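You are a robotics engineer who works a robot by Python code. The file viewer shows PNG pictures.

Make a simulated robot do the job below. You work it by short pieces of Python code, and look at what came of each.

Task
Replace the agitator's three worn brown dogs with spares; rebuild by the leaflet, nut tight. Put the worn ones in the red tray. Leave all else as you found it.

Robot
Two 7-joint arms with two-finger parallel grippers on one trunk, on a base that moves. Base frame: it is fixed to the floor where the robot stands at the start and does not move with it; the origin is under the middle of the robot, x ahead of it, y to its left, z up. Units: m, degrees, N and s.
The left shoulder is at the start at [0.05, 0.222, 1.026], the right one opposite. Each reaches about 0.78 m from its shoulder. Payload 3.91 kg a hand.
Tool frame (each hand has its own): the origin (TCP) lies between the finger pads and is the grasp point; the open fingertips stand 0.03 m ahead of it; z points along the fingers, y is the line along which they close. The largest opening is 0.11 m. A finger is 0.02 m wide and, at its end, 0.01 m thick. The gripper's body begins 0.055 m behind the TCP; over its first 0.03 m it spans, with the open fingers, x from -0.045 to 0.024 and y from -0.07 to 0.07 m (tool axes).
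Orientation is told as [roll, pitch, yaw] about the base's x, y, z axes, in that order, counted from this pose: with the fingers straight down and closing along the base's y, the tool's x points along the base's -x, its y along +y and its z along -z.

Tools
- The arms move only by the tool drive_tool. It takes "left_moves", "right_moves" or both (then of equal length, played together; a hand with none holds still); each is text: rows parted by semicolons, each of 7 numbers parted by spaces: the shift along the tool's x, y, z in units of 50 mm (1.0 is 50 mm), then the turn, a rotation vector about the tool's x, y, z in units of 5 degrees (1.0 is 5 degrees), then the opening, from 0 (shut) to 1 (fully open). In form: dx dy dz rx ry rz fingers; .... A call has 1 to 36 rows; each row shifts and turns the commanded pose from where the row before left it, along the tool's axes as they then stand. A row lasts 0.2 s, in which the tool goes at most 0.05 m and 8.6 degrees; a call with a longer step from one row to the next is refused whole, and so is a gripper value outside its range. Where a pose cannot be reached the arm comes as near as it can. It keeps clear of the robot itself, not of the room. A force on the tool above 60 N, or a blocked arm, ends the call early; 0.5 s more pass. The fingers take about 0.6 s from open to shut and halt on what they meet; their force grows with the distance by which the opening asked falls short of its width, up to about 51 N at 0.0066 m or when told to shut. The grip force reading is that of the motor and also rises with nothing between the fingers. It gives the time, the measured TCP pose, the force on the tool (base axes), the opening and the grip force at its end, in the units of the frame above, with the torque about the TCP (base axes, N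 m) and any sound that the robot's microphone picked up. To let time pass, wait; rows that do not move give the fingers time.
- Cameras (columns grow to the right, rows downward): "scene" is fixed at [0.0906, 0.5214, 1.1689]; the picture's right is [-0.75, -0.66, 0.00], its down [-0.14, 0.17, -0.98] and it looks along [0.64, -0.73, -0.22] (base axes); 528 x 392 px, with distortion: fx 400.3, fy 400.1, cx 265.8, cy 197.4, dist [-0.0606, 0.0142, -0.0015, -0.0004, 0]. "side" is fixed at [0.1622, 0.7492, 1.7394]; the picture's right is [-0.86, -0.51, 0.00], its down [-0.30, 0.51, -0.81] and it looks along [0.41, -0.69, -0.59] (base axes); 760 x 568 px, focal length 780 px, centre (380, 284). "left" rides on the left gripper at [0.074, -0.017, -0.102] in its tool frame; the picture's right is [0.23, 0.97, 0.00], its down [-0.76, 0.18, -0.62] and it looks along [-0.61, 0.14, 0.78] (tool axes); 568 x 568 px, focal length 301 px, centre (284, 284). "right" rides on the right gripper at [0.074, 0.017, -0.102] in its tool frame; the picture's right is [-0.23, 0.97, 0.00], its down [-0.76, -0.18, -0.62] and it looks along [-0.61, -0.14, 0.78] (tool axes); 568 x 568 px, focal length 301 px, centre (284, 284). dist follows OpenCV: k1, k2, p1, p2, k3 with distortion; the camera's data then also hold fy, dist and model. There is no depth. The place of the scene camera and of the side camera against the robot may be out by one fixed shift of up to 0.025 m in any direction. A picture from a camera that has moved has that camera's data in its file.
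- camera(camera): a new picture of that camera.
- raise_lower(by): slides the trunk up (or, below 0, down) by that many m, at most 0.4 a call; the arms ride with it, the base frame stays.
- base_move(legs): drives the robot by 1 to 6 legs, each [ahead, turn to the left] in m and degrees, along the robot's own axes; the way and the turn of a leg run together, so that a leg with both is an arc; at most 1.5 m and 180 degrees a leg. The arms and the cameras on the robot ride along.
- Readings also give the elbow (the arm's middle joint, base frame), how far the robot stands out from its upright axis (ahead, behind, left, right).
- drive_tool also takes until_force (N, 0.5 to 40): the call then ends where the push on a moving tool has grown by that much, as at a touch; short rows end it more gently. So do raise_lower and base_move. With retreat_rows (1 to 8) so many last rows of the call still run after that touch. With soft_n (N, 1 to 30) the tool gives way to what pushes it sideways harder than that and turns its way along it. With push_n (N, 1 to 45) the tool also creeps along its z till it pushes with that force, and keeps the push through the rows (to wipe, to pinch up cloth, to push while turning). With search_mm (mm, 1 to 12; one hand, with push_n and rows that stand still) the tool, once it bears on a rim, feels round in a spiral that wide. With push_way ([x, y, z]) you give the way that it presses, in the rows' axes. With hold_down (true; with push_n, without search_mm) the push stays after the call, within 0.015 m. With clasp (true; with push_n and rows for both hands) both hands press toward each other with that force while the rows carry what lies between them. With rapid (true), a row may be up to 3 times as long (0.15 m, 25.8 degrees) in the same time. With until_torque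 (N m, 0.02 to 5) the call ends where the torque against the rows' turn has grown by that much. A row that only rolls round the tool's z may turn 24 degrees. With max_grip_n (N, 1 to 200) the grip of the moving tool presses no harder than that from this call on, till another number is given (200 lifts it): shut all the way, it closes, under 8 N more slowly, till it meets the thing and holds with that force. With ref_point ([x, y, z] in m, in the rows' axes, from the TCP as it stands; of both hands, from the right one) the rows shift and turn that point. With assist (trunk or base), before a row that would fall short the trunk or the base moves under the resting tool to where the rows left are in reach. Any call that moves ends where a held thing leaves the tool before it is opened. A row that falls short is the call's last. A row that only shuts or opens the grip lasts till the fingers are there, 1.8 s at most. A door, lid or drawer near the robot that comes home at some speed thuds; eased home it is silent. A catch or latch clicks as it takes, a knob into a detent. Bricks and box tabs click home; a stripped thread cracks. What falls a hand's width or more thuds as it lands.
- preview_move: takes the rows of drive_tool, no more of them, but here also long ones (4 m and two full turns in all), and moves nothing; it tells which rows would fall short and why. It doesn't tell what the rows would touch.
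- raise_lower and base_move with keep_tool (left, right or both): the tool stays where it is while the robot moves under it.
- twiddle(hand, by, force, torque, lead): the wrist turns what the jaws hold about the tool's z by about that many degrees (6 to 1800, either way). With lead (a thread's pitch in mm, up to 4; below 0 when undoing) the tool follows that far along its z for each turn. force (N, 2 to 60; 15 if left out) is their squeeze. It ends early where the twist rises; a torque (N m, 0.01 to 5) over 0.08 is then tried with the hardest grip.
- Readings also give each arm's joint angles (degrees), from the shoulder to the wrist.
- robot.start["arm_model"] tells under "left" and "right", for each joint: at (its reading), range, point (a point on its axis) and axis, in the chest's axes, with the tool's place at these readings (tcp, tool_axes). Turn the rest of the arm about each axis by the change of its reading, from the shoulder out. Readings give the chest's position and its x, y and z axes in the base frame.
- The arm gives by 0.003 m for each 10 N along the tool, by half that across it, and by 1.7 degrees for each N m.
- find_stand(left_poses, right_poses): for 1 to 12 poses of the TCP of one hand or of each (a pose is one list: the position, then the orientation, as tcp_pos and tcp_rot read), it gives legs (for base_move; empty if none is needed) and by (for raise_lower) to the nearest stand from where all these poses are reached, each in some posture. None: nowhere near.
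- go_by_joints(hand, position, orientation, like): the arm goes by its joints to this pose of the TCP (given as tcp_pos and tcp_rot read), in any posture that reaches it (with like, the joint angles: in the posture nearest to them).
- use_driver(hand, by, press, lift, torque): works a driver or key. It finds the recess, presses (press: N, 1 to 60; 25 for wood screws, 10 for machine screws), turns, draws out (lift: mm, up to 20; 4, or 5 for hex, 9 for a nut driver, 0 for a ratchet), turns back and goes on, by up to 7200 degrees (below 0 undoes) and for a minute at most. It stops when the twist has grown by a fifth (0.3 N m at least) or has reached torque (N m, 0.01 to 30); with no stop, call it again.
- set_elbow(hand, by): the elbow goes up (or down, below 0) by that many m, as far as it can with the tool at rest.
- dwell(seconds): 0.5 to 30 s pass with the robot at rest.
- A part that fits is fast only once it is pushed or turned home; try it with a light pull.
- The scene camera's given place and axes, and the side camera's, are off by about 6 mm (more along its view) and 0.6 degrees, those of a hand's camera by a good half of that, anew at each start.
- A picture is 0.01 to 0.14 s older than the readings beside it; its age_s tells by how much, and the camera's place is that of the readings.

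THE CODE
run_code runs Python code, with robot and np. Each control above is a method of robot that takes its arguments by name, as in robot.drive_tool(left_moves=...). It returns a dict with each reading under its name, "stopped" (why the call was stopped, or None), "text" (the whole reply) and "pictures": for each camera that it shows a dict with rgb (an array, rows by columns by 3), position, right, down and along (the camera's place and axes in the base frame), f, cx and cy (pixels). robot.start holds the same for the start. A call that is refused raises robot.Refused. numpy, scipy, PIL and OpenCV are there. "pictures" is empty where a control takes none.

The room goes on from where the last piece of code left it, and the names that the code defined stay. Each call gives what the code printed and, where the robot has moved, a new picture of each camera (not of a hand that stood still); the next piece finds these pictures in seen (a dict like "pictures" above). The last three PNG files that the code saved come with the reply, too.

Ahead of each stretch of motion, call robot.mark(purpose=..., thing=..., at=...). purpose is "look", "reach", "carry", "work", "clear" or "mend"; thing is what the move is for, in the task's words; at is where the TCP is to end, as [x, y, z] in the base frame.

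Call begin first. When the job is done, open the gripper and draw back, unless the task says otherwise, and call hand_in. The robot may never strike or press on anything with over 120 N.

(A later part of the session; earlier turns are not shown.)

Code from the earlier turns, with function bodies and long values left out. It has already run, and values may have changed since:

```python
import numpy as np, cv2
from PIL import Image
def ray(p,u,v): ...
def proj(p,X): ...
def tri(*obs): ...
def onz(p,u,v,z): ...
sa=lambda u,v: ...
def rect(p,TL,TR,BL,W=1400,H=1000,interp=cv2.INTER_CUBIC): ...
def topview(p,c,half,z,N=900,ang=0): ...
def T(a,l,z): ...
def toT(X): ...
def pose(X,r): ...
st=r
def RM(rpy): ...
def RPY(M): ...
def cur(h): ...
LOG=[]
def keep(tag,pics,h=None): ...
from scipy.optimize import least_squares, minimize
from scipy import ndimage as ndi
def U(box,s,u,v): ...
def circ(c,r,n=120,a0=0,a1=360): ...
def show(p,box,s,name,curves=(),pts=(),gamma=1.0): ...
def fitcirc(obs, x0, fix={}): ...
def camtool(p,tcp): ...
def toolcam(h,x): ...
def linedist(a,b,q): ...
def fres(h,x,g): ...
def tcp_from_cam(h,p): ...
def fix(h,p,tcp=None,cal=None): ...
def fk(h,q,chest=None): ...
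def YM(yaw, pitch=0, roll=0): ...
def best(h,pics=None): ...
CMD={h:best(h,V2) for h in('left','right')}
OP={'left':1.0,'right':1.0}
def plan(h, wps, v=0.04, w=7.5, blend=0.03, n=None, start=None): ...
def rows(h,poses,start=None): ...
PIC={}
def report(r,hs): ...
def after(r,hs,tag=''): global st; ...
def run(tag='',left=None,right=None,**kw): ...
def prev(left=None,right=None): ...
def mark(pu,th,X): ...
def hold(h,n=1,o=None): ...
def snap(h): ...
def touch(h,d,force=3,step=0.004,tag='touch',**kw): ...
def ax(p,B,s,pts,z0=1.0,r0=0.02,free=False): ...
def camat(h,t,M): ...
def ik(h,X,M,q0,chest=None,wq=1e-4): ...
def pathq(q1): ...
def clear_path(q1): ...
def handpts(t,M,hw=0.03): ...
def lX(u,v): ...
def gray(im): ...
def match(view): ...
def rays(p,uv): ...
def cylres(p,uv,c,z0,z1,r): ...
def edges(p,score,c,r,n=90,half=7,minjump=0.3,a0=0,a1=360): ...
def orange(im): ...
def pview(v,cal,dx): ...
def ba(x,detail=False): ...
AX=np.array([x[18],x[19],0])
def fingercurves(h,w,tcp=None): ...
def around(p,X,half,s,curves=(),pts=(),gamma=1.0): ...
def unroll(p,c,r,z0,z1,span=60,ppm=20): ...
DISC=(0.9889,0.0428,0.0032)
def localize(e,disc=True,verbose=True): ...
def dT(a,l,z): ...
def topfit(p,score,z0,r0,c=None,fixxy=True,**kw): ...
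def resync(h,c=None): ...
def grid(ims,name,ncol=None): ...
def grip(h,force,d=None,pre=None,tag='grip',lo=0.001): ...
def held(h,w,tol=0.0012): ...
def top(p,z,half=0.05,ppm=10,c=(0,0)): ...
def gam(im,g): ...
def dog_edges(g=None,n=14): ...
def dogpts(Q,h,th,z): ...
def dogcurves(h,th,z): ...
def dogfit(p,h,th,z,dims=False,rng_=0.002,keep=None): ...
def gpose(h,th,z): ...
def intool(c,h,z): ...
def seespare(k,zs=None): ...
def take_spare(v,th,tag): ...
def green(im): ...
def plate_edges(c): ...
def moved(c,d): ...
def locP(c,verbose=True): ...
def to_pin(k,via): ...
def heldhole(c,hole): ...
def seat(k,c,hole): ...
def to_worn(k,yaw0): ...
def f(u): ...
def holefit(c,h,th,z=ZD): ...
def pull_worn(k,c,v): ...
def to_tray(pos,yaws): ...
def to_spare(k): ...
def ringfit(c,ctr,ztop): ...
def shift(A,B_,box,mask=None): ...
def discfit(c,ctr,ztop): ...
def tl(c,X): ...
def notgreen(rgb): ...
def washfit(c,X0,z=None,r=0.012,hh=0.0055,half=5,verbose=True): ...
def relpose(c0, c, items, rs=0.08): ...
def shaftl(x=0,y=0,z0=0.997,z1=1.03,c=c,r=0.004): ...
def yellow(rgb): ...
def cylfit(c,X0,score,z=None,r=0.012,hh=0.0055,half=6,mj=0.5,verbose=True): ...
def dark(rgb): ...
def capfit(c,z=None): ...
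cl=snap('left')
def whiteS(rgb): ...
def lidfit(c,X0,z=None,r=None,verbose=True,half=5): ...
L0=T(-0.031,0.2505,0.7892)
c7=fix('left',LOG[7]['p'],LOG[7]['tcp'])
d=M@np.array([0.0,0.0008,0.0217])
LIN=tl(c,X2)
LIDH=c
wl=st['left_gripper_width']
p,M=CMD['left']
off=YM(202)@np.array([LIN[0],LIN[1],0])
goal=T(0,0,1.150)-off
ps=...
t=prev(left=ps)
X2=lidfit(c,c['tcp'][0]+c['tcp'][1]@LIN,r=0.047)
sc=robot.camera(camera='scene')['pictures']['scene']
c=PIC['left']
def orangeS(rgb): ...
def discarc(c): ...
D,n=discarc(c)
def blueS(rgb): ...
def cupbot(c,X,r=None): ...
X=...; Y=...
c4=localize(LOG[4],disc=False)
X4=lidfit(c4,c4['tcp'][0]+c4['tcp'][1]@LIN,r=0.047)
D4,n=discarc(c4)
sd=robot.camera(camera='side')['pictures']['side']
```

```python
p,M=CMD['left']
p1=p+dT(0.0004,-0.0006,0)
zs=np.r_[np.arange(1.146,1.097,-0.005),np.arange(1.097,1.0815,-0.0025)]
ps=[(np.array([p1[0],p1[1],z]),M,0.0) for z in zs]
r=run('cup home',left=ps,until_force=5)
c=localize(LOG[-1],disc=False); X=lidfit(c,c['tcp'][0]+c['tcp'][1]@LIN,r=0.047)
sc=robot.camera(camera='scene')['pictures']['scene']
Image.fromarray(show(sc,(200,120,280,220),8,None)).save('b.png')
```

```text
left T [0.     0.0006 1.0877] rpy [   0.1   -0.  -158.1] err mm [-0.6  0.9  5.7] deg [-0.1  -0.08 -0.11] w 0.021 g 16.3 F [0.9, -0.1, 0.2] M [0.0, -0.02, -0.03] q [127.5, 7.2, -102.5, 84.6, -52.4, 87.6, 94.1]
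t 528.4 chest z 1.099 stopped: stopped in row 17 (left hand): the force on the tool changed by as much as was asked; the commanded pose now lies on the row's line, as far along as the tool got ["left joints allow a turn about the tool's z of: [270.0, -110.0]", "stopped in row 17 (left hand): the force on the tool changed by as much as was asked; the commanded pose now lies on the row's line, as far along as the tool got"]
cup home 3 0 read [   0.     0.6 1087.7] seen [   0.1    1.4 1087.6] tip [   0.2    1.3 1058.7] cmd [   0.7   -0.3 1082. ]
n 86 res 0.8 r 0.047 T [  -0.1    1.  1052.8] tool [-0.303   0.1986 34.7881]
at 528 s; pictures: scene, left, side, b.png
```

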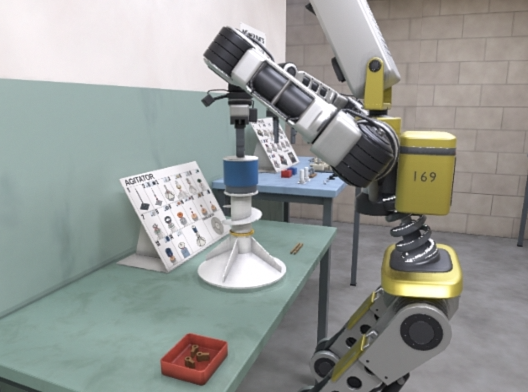

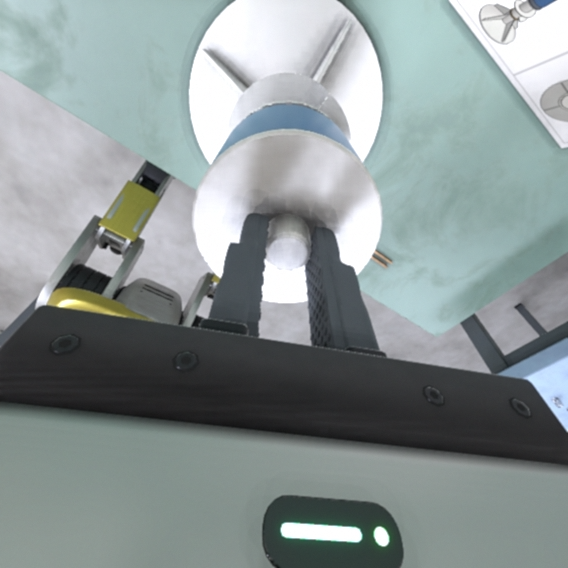

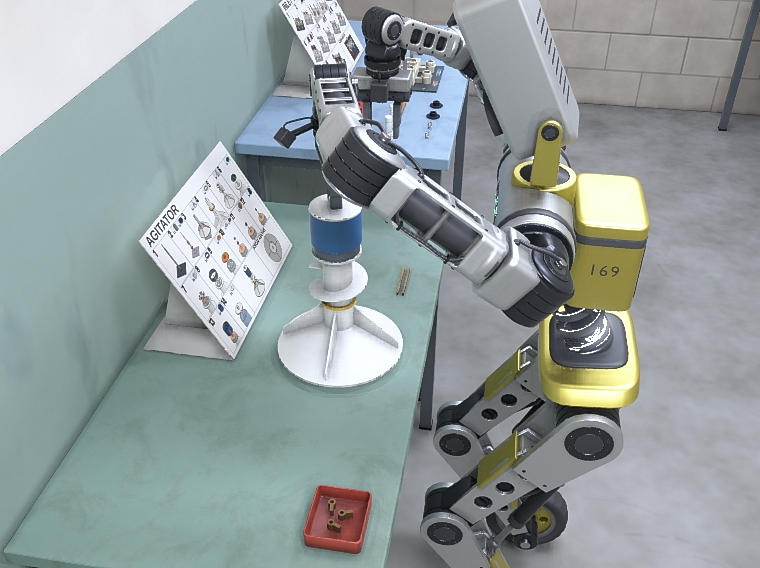

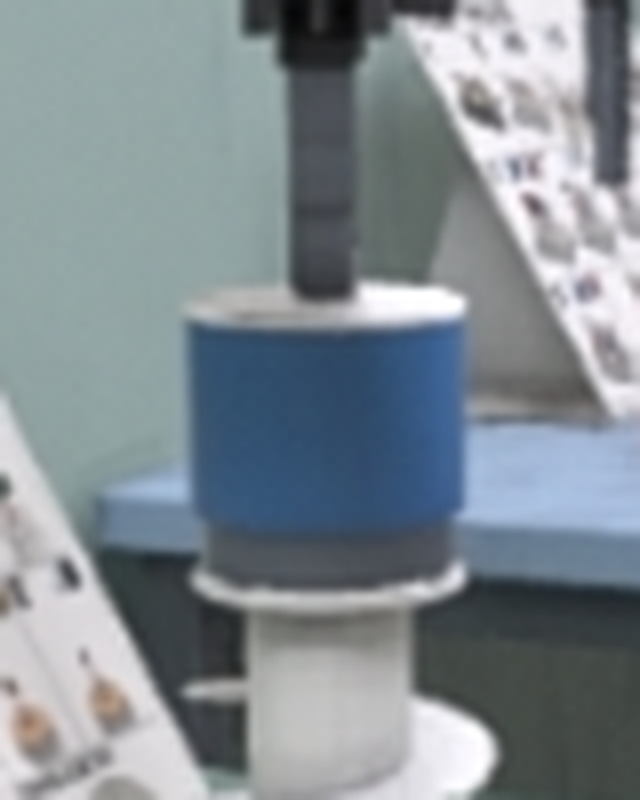

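```python
S0=robot.start['pictures']
def avg(cam,n=6):
    ims=[robot.camera(camera=cam)['pictures'][cam] for _ in range(n)];d=dict(ims[0]);d['rgb']=np.mean([i['rgb'] for i in ims],0).round().astype(np.uint8);return d
sd=avg('side');sc=avg('scene')
grid([show(S0['side'],(295,180,380,290),6,None),show(sd,(295,180,380,290),6,None),show(S0['scene'],(215,140,268,208),7,None),show(sc,(215,140,268,208),7,None)],'a.png')
for nm,A,B,boxes in (('side',S0['side'],sd,[(316,240,356,256),(308,208,330,224),(300,275,375,310),(270,320,410,395)]),('scene',S0['scene'],sc,[(227,181,255,190),(220,156,233,165),(220,205,265,240)])):
    for b in boxes:
        try: print(nm,b,shift(A,B,b))
        except Exception as e: print(nm,b,'fail')
```

```text
side (316, 240, 356, 256) fail
side (308, 208, 330, 224) (array([1.51, 1.7 ], dtype=float32), 0.84)
side (300, 275, 375, 310) (array([-0.12,  0.27], dtype=float32), 0.95)
side (270, 320, 410, 395) (array([-0.44,  0.1 ], dtype=float32), 0.95)
scene (227, 181, 255, 190) fail
scene (220, 156, 233, 165) (array([ 0.98, -0.02], dtype=float32), 0.91)
scene (220, 205, 265, 240) (array([0.02, 0.06], dtype=float32), 0.97)
at 528 s; pictures: a.png
```

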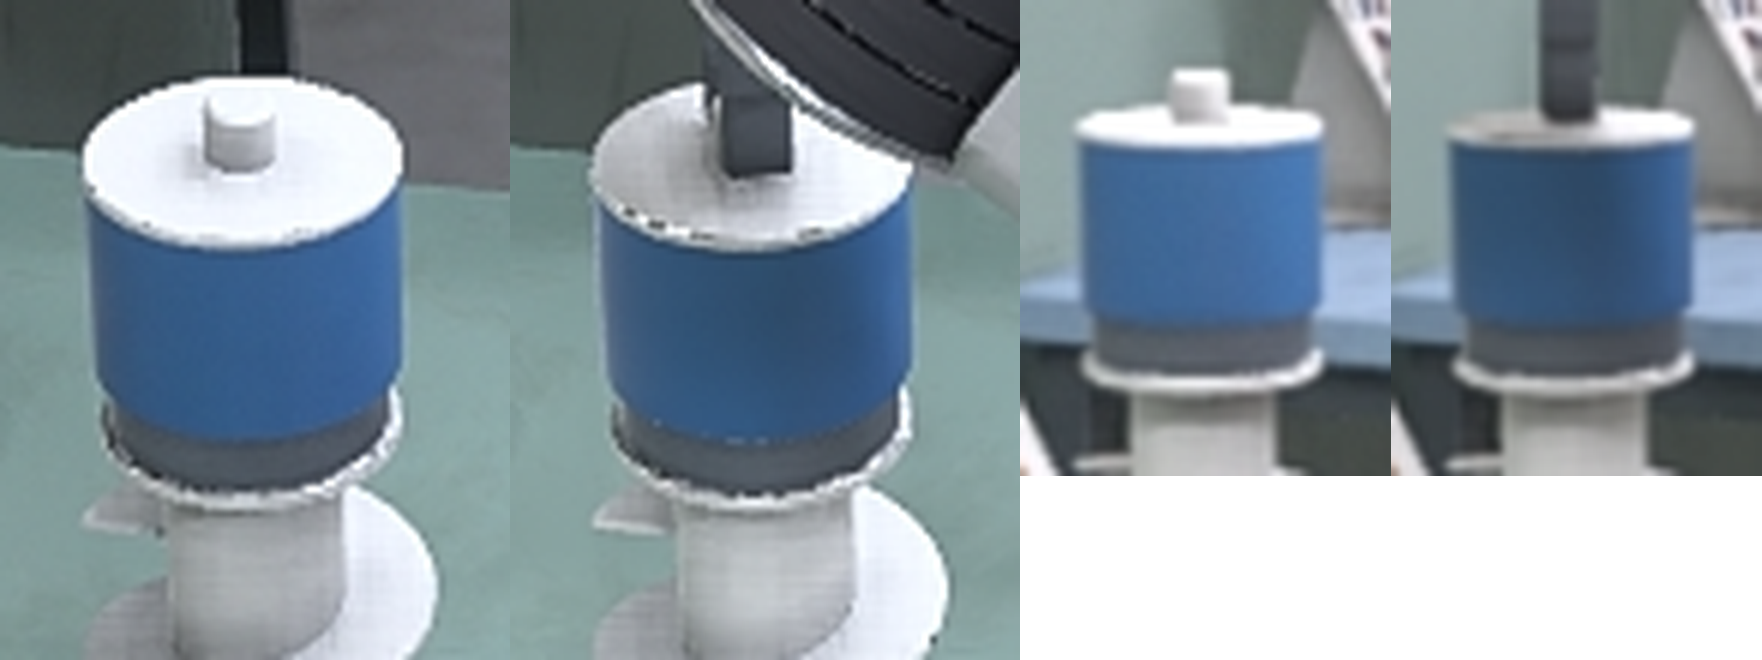

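```python
def blueedges(p,cols,r0,r1):
    f=p['rgb'].astype(float);b=(f[...,2]-f[...,0])/(f.sum(2)/3+5);prof=b[r0:r1,cols[0]:cols[1]]
    out=[]
    for v in prof.T:
        m=np.median(np.sort(v)[-12:]);i=np.where(v>m/2)[0];a,z=i[0],i[-1]
        out.append((r0+a-(v[a]-m/2)/(v[a]-v[a-1]),r0+z+(v[z]-m/2)/(v[z]-v[z+1])))
    return np.mean(out,0).round(2)
print('side',blueedges(S0['side'],(328,344),214,260),blueedges(sd,(328,344),214,260))
print('scene',blueedges(S0['scene'],(234,248),158,192),blueedges(sc,(234,248),158,192))
CMD['left']=(np.array([p1[0],p1[1],1.0872]),M)
mark('work','blue cup with lid',T(0,0,1.087))
ps=[(CMD['left'][0]-np.array([0,0,dz]),M,0.0) for dz in (0.002,0.004,0.0062,0.0062,0.0062)]
r=run('press cup',left=ps)
print(r.get('left_mean force'))
c=PIC['left']; X=lidfit(c,c['tcp'][0]+c['tcp'][1]@LIN,r=0.047)
sd=avg('side');sc=avg('scene')
print('side',blueedges(sd,(328,344),214,260),'scene',blueedges(sc,(234,248),158,192))
```

```text
side [221.04 253.2 ] [221.36 253.26]
scene [161.01 186.44] [161.25 186.57]
left T [-0.      0.0004  1.0871] rpy [   0.3    0.2 -158.1] err mm [-0.7  0.6  6.1] deg [-0.11 -0.33 -0.11] w 0.021 g 15.6 F [1.0, 0.6, 12.0] M [0.06, 0.02, -0.04] q [127.4, 7.3, -102.4, 84.7, -52.6, 87.4, 94.2]
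t 529.5 chest z 1.0993 stopped: None ["left joints allow a turn about the tool's z of: [270.0, -110.0]"]
[0.43, 0.46, 11.91]
n 87 res 0.83 r 0.047 T [  -0.1   -0.1 1052.2] tool [-0.3136  0.1735 34.8116]
side [221.35 253.31] scene [161.28 186.59]
at 530 s; pictures: scene, side
```

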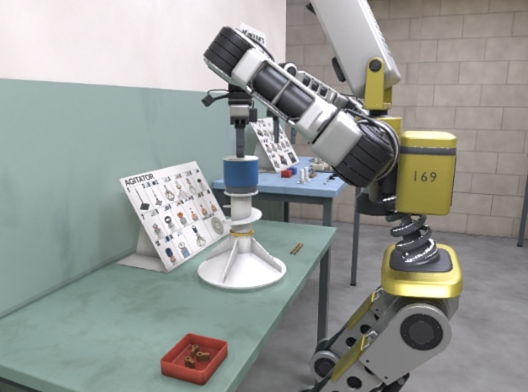

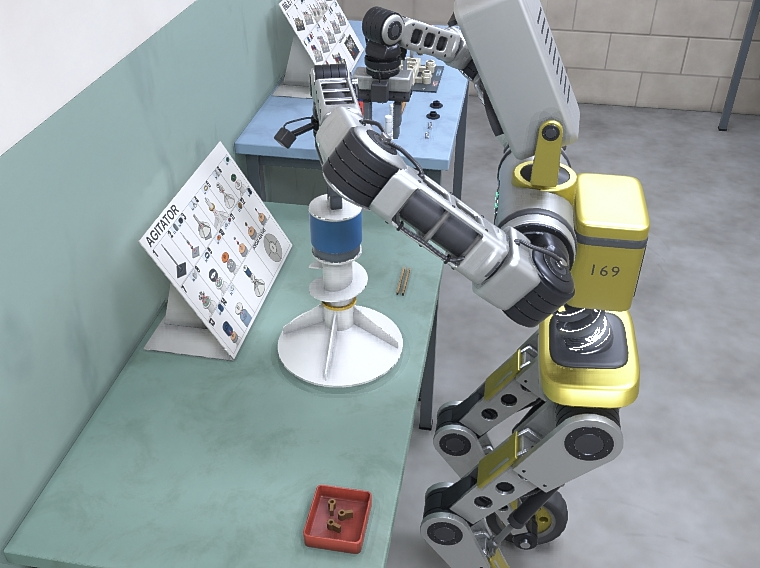

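```python
p,M=CMD['left']
p0=np.array([p[0],p[1],1.0868])
end=T(-0.04,0.25,1.14)
mark('clear','blue cup with lid',end)
ps=[(p+np.array([0,0,0.003]),M,0.0),(p0,M,0.0),(p0,M,0.4),(p0,M,0.4)]
o0=OP['left'];OP['left']=0.4
ps+=plan('left',[(p0+np.array([0,0,0.055]),None,0.4),(end,None,0.5)],v=0.04,blend=0.02,start=(p0,M))
OP['left']=o0
t=prev(left=ps); assert 'every row' in t
r=run('left clear',left=ps)
sd=avg('side');sc=avg('scene')
print('side',blueedges(sd,(328,344),214,260),'scene',blueedges(sc,(234,248),158,192))
grid([show(S0['side'],(130,130,470,568),2.5,None),show(sd,(130,130,470,568),2.5,None)],'a.png')
cl=snap('left');cr=snap('right')
grid([show(cl,(0,0,568,400),1.5,None),show(cr,(0,0,568,400),1.5,None)],'b.png')
```

```text
every row is in reach
left T [-0.0408  0.25    1.1387] rpy [   0.2   -0.1 -158.2] err mm [-0.8 -0.  -1.3] deg [-0.17 -0.05 -0.17] w 0.0545 g 0.0 F [-0.6, 0.1, 0.2] M [0.0, 0.01, 0.01] q [137.2, 51.6, -102.4, 107.2, -54.5, 105.0, 78.9]
t 533.1 chest z 1.0979 stopped: None ["left joints allow a turn about the tool's z of: [250.0, -110.0]"]
Traceback (most recent call last):
  File "code135", line 12, in <module>
    print('side',blueedges(sd,(328,344),214,260),'scene',blueedges(sc,(234,248),158,192))
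                 ~~~~~~~~~^^^^^^^^^^^^^^^^^^^^^^
  File "code134", line 6, in blueedges
    out.append((r0+a-(v[a]-m/2)/(v[a]-v[a-1]),r0+z+(v[z]-m/2)/(v[z]-v[z+1])))
                                                                    ~^^^^^
IndexError: index 46 is out of bounds for axis 0 with size 46
at 533 s; pictures: scene, left, side
```

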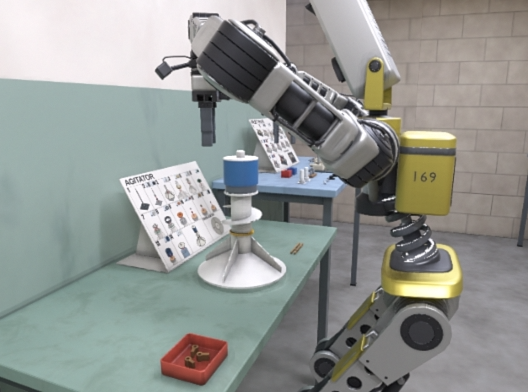

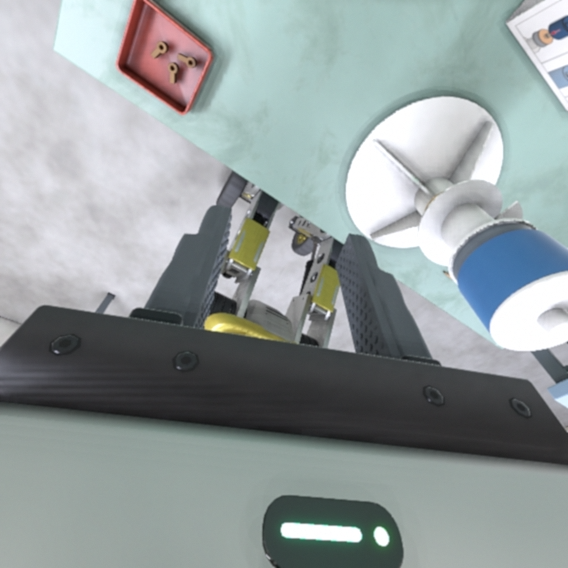

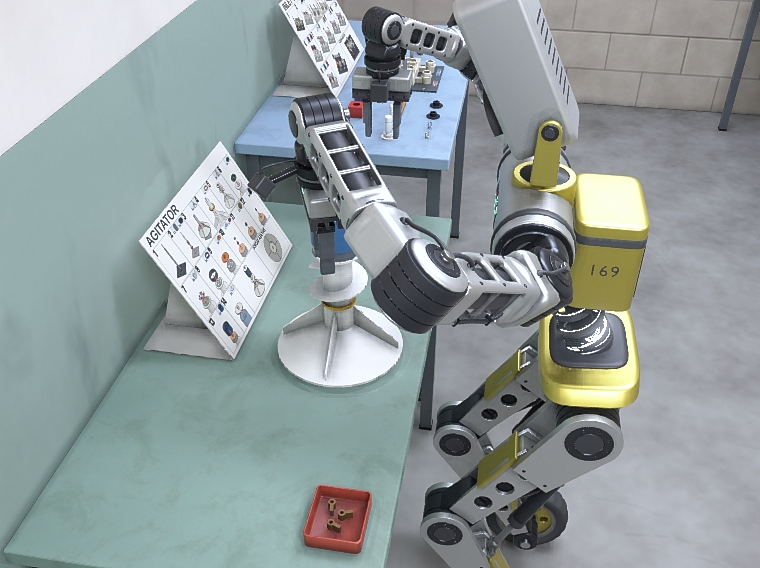

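```python
print('scene',blueedges(S0['scene'],(234,248),158,192),blueedges(sc,(234,248),158,192))
grid([show(S0['scene'],(100,130,350,392),3.4,None),show(sc,(100,130,350,392),3.4,None)],'a.png')
grid([show(S0['side'],(130,130,470,568),2.5,None),show(sd,(130,130,470,568),2.5,None)],'b.png')
cl=snap('left')
grid([show(cl,(105,0,225,120),6,None),show(cl,(420,180,568,360),4,None)],'c.png')
for nm,b in (('tray',(300,480,378,558)),('leaflet',(145,200,240,355)),('rails',(390,262,418,300)),('skirt',(285,335,405,392))):
    print(nm,shift(S0['side'],sd,b))
```

```text
scene [161.01 186.44] [161.19 186.52]
tray (array([-0.23, -0.  ], dtype=float32), 0.87)
leaflet (array([-0.  , -0.01], dtype=float32), 1.0)
rails (array([ -7.09, -10.75], dtype=float32), 0.31)
skirt (array([-0.44,  0.58], dtype=float32), 0.95)
at 533 s; pictures: a.png, b.png, c.png
```

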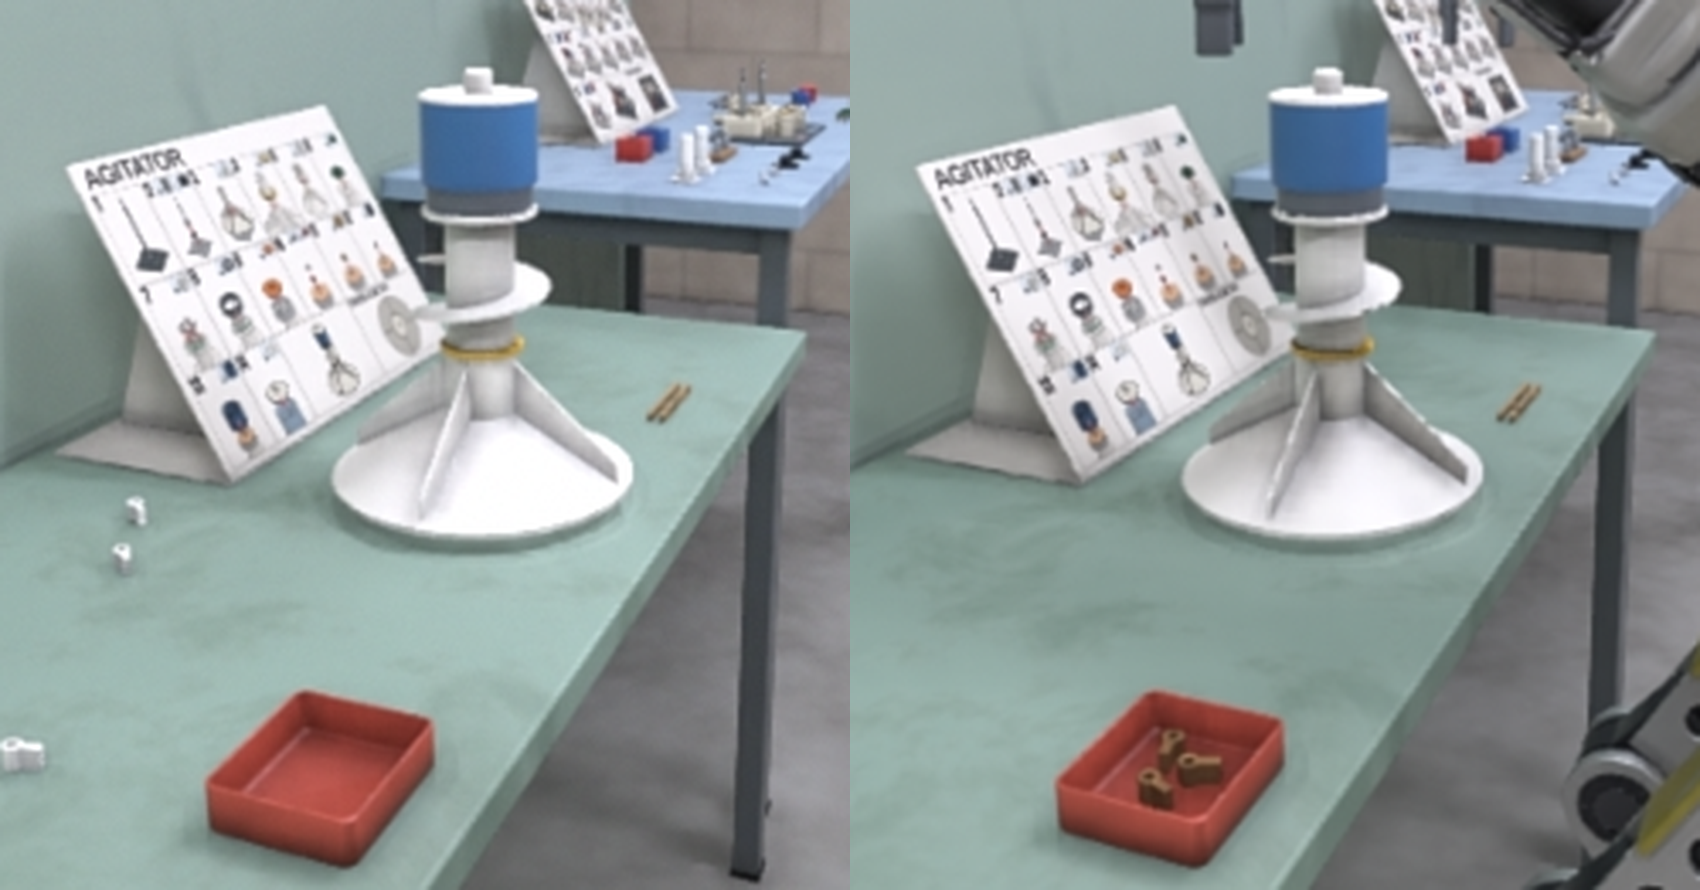

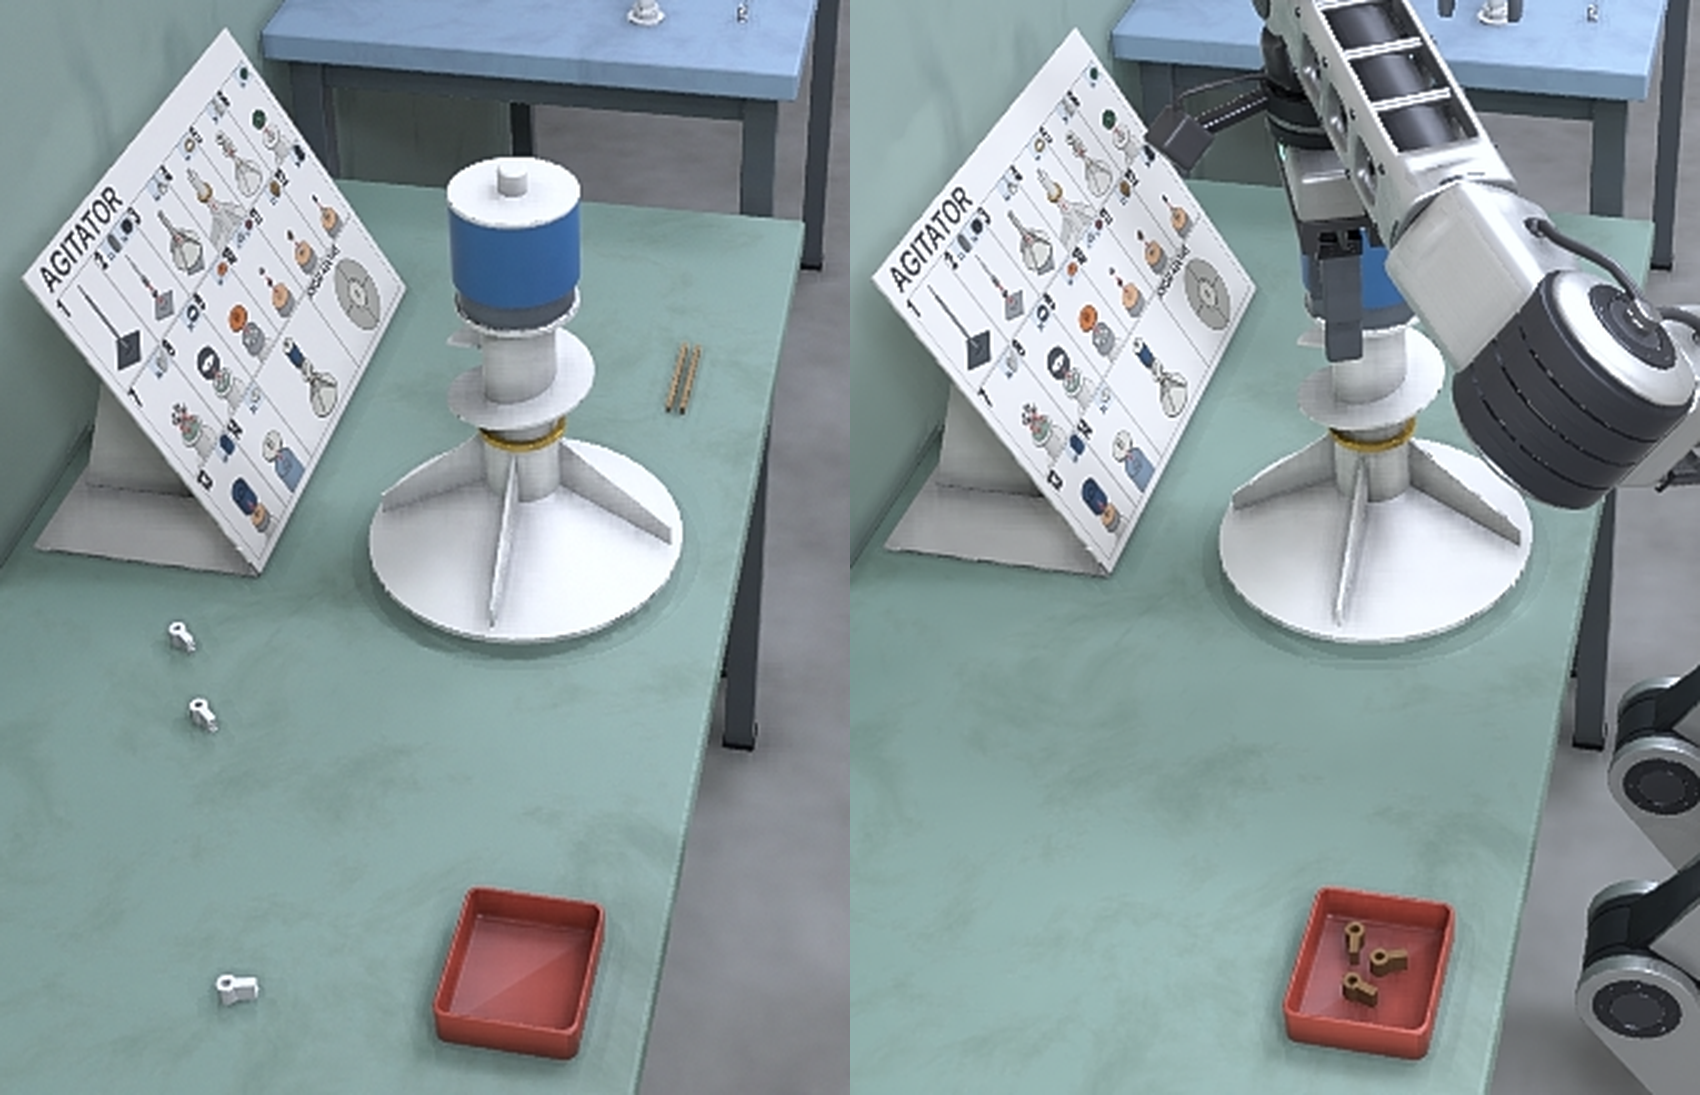

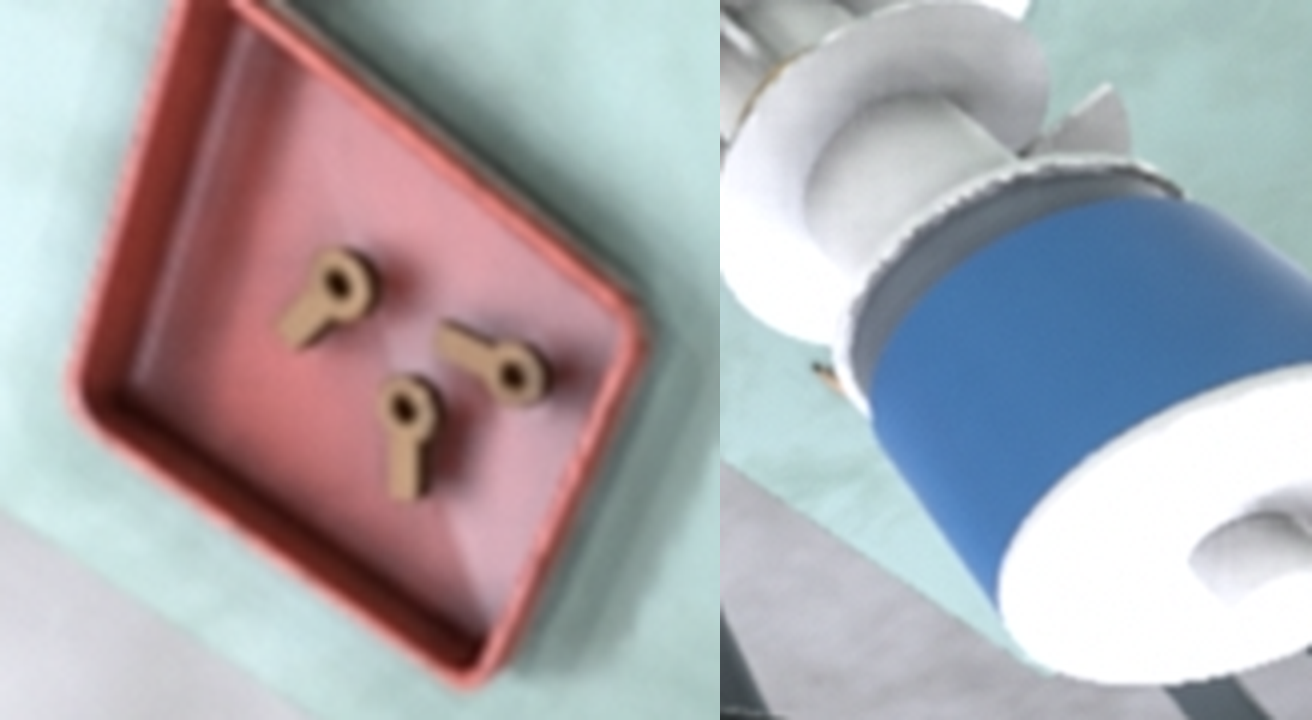

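Request:
hand_in()

```text
Handed in.
```

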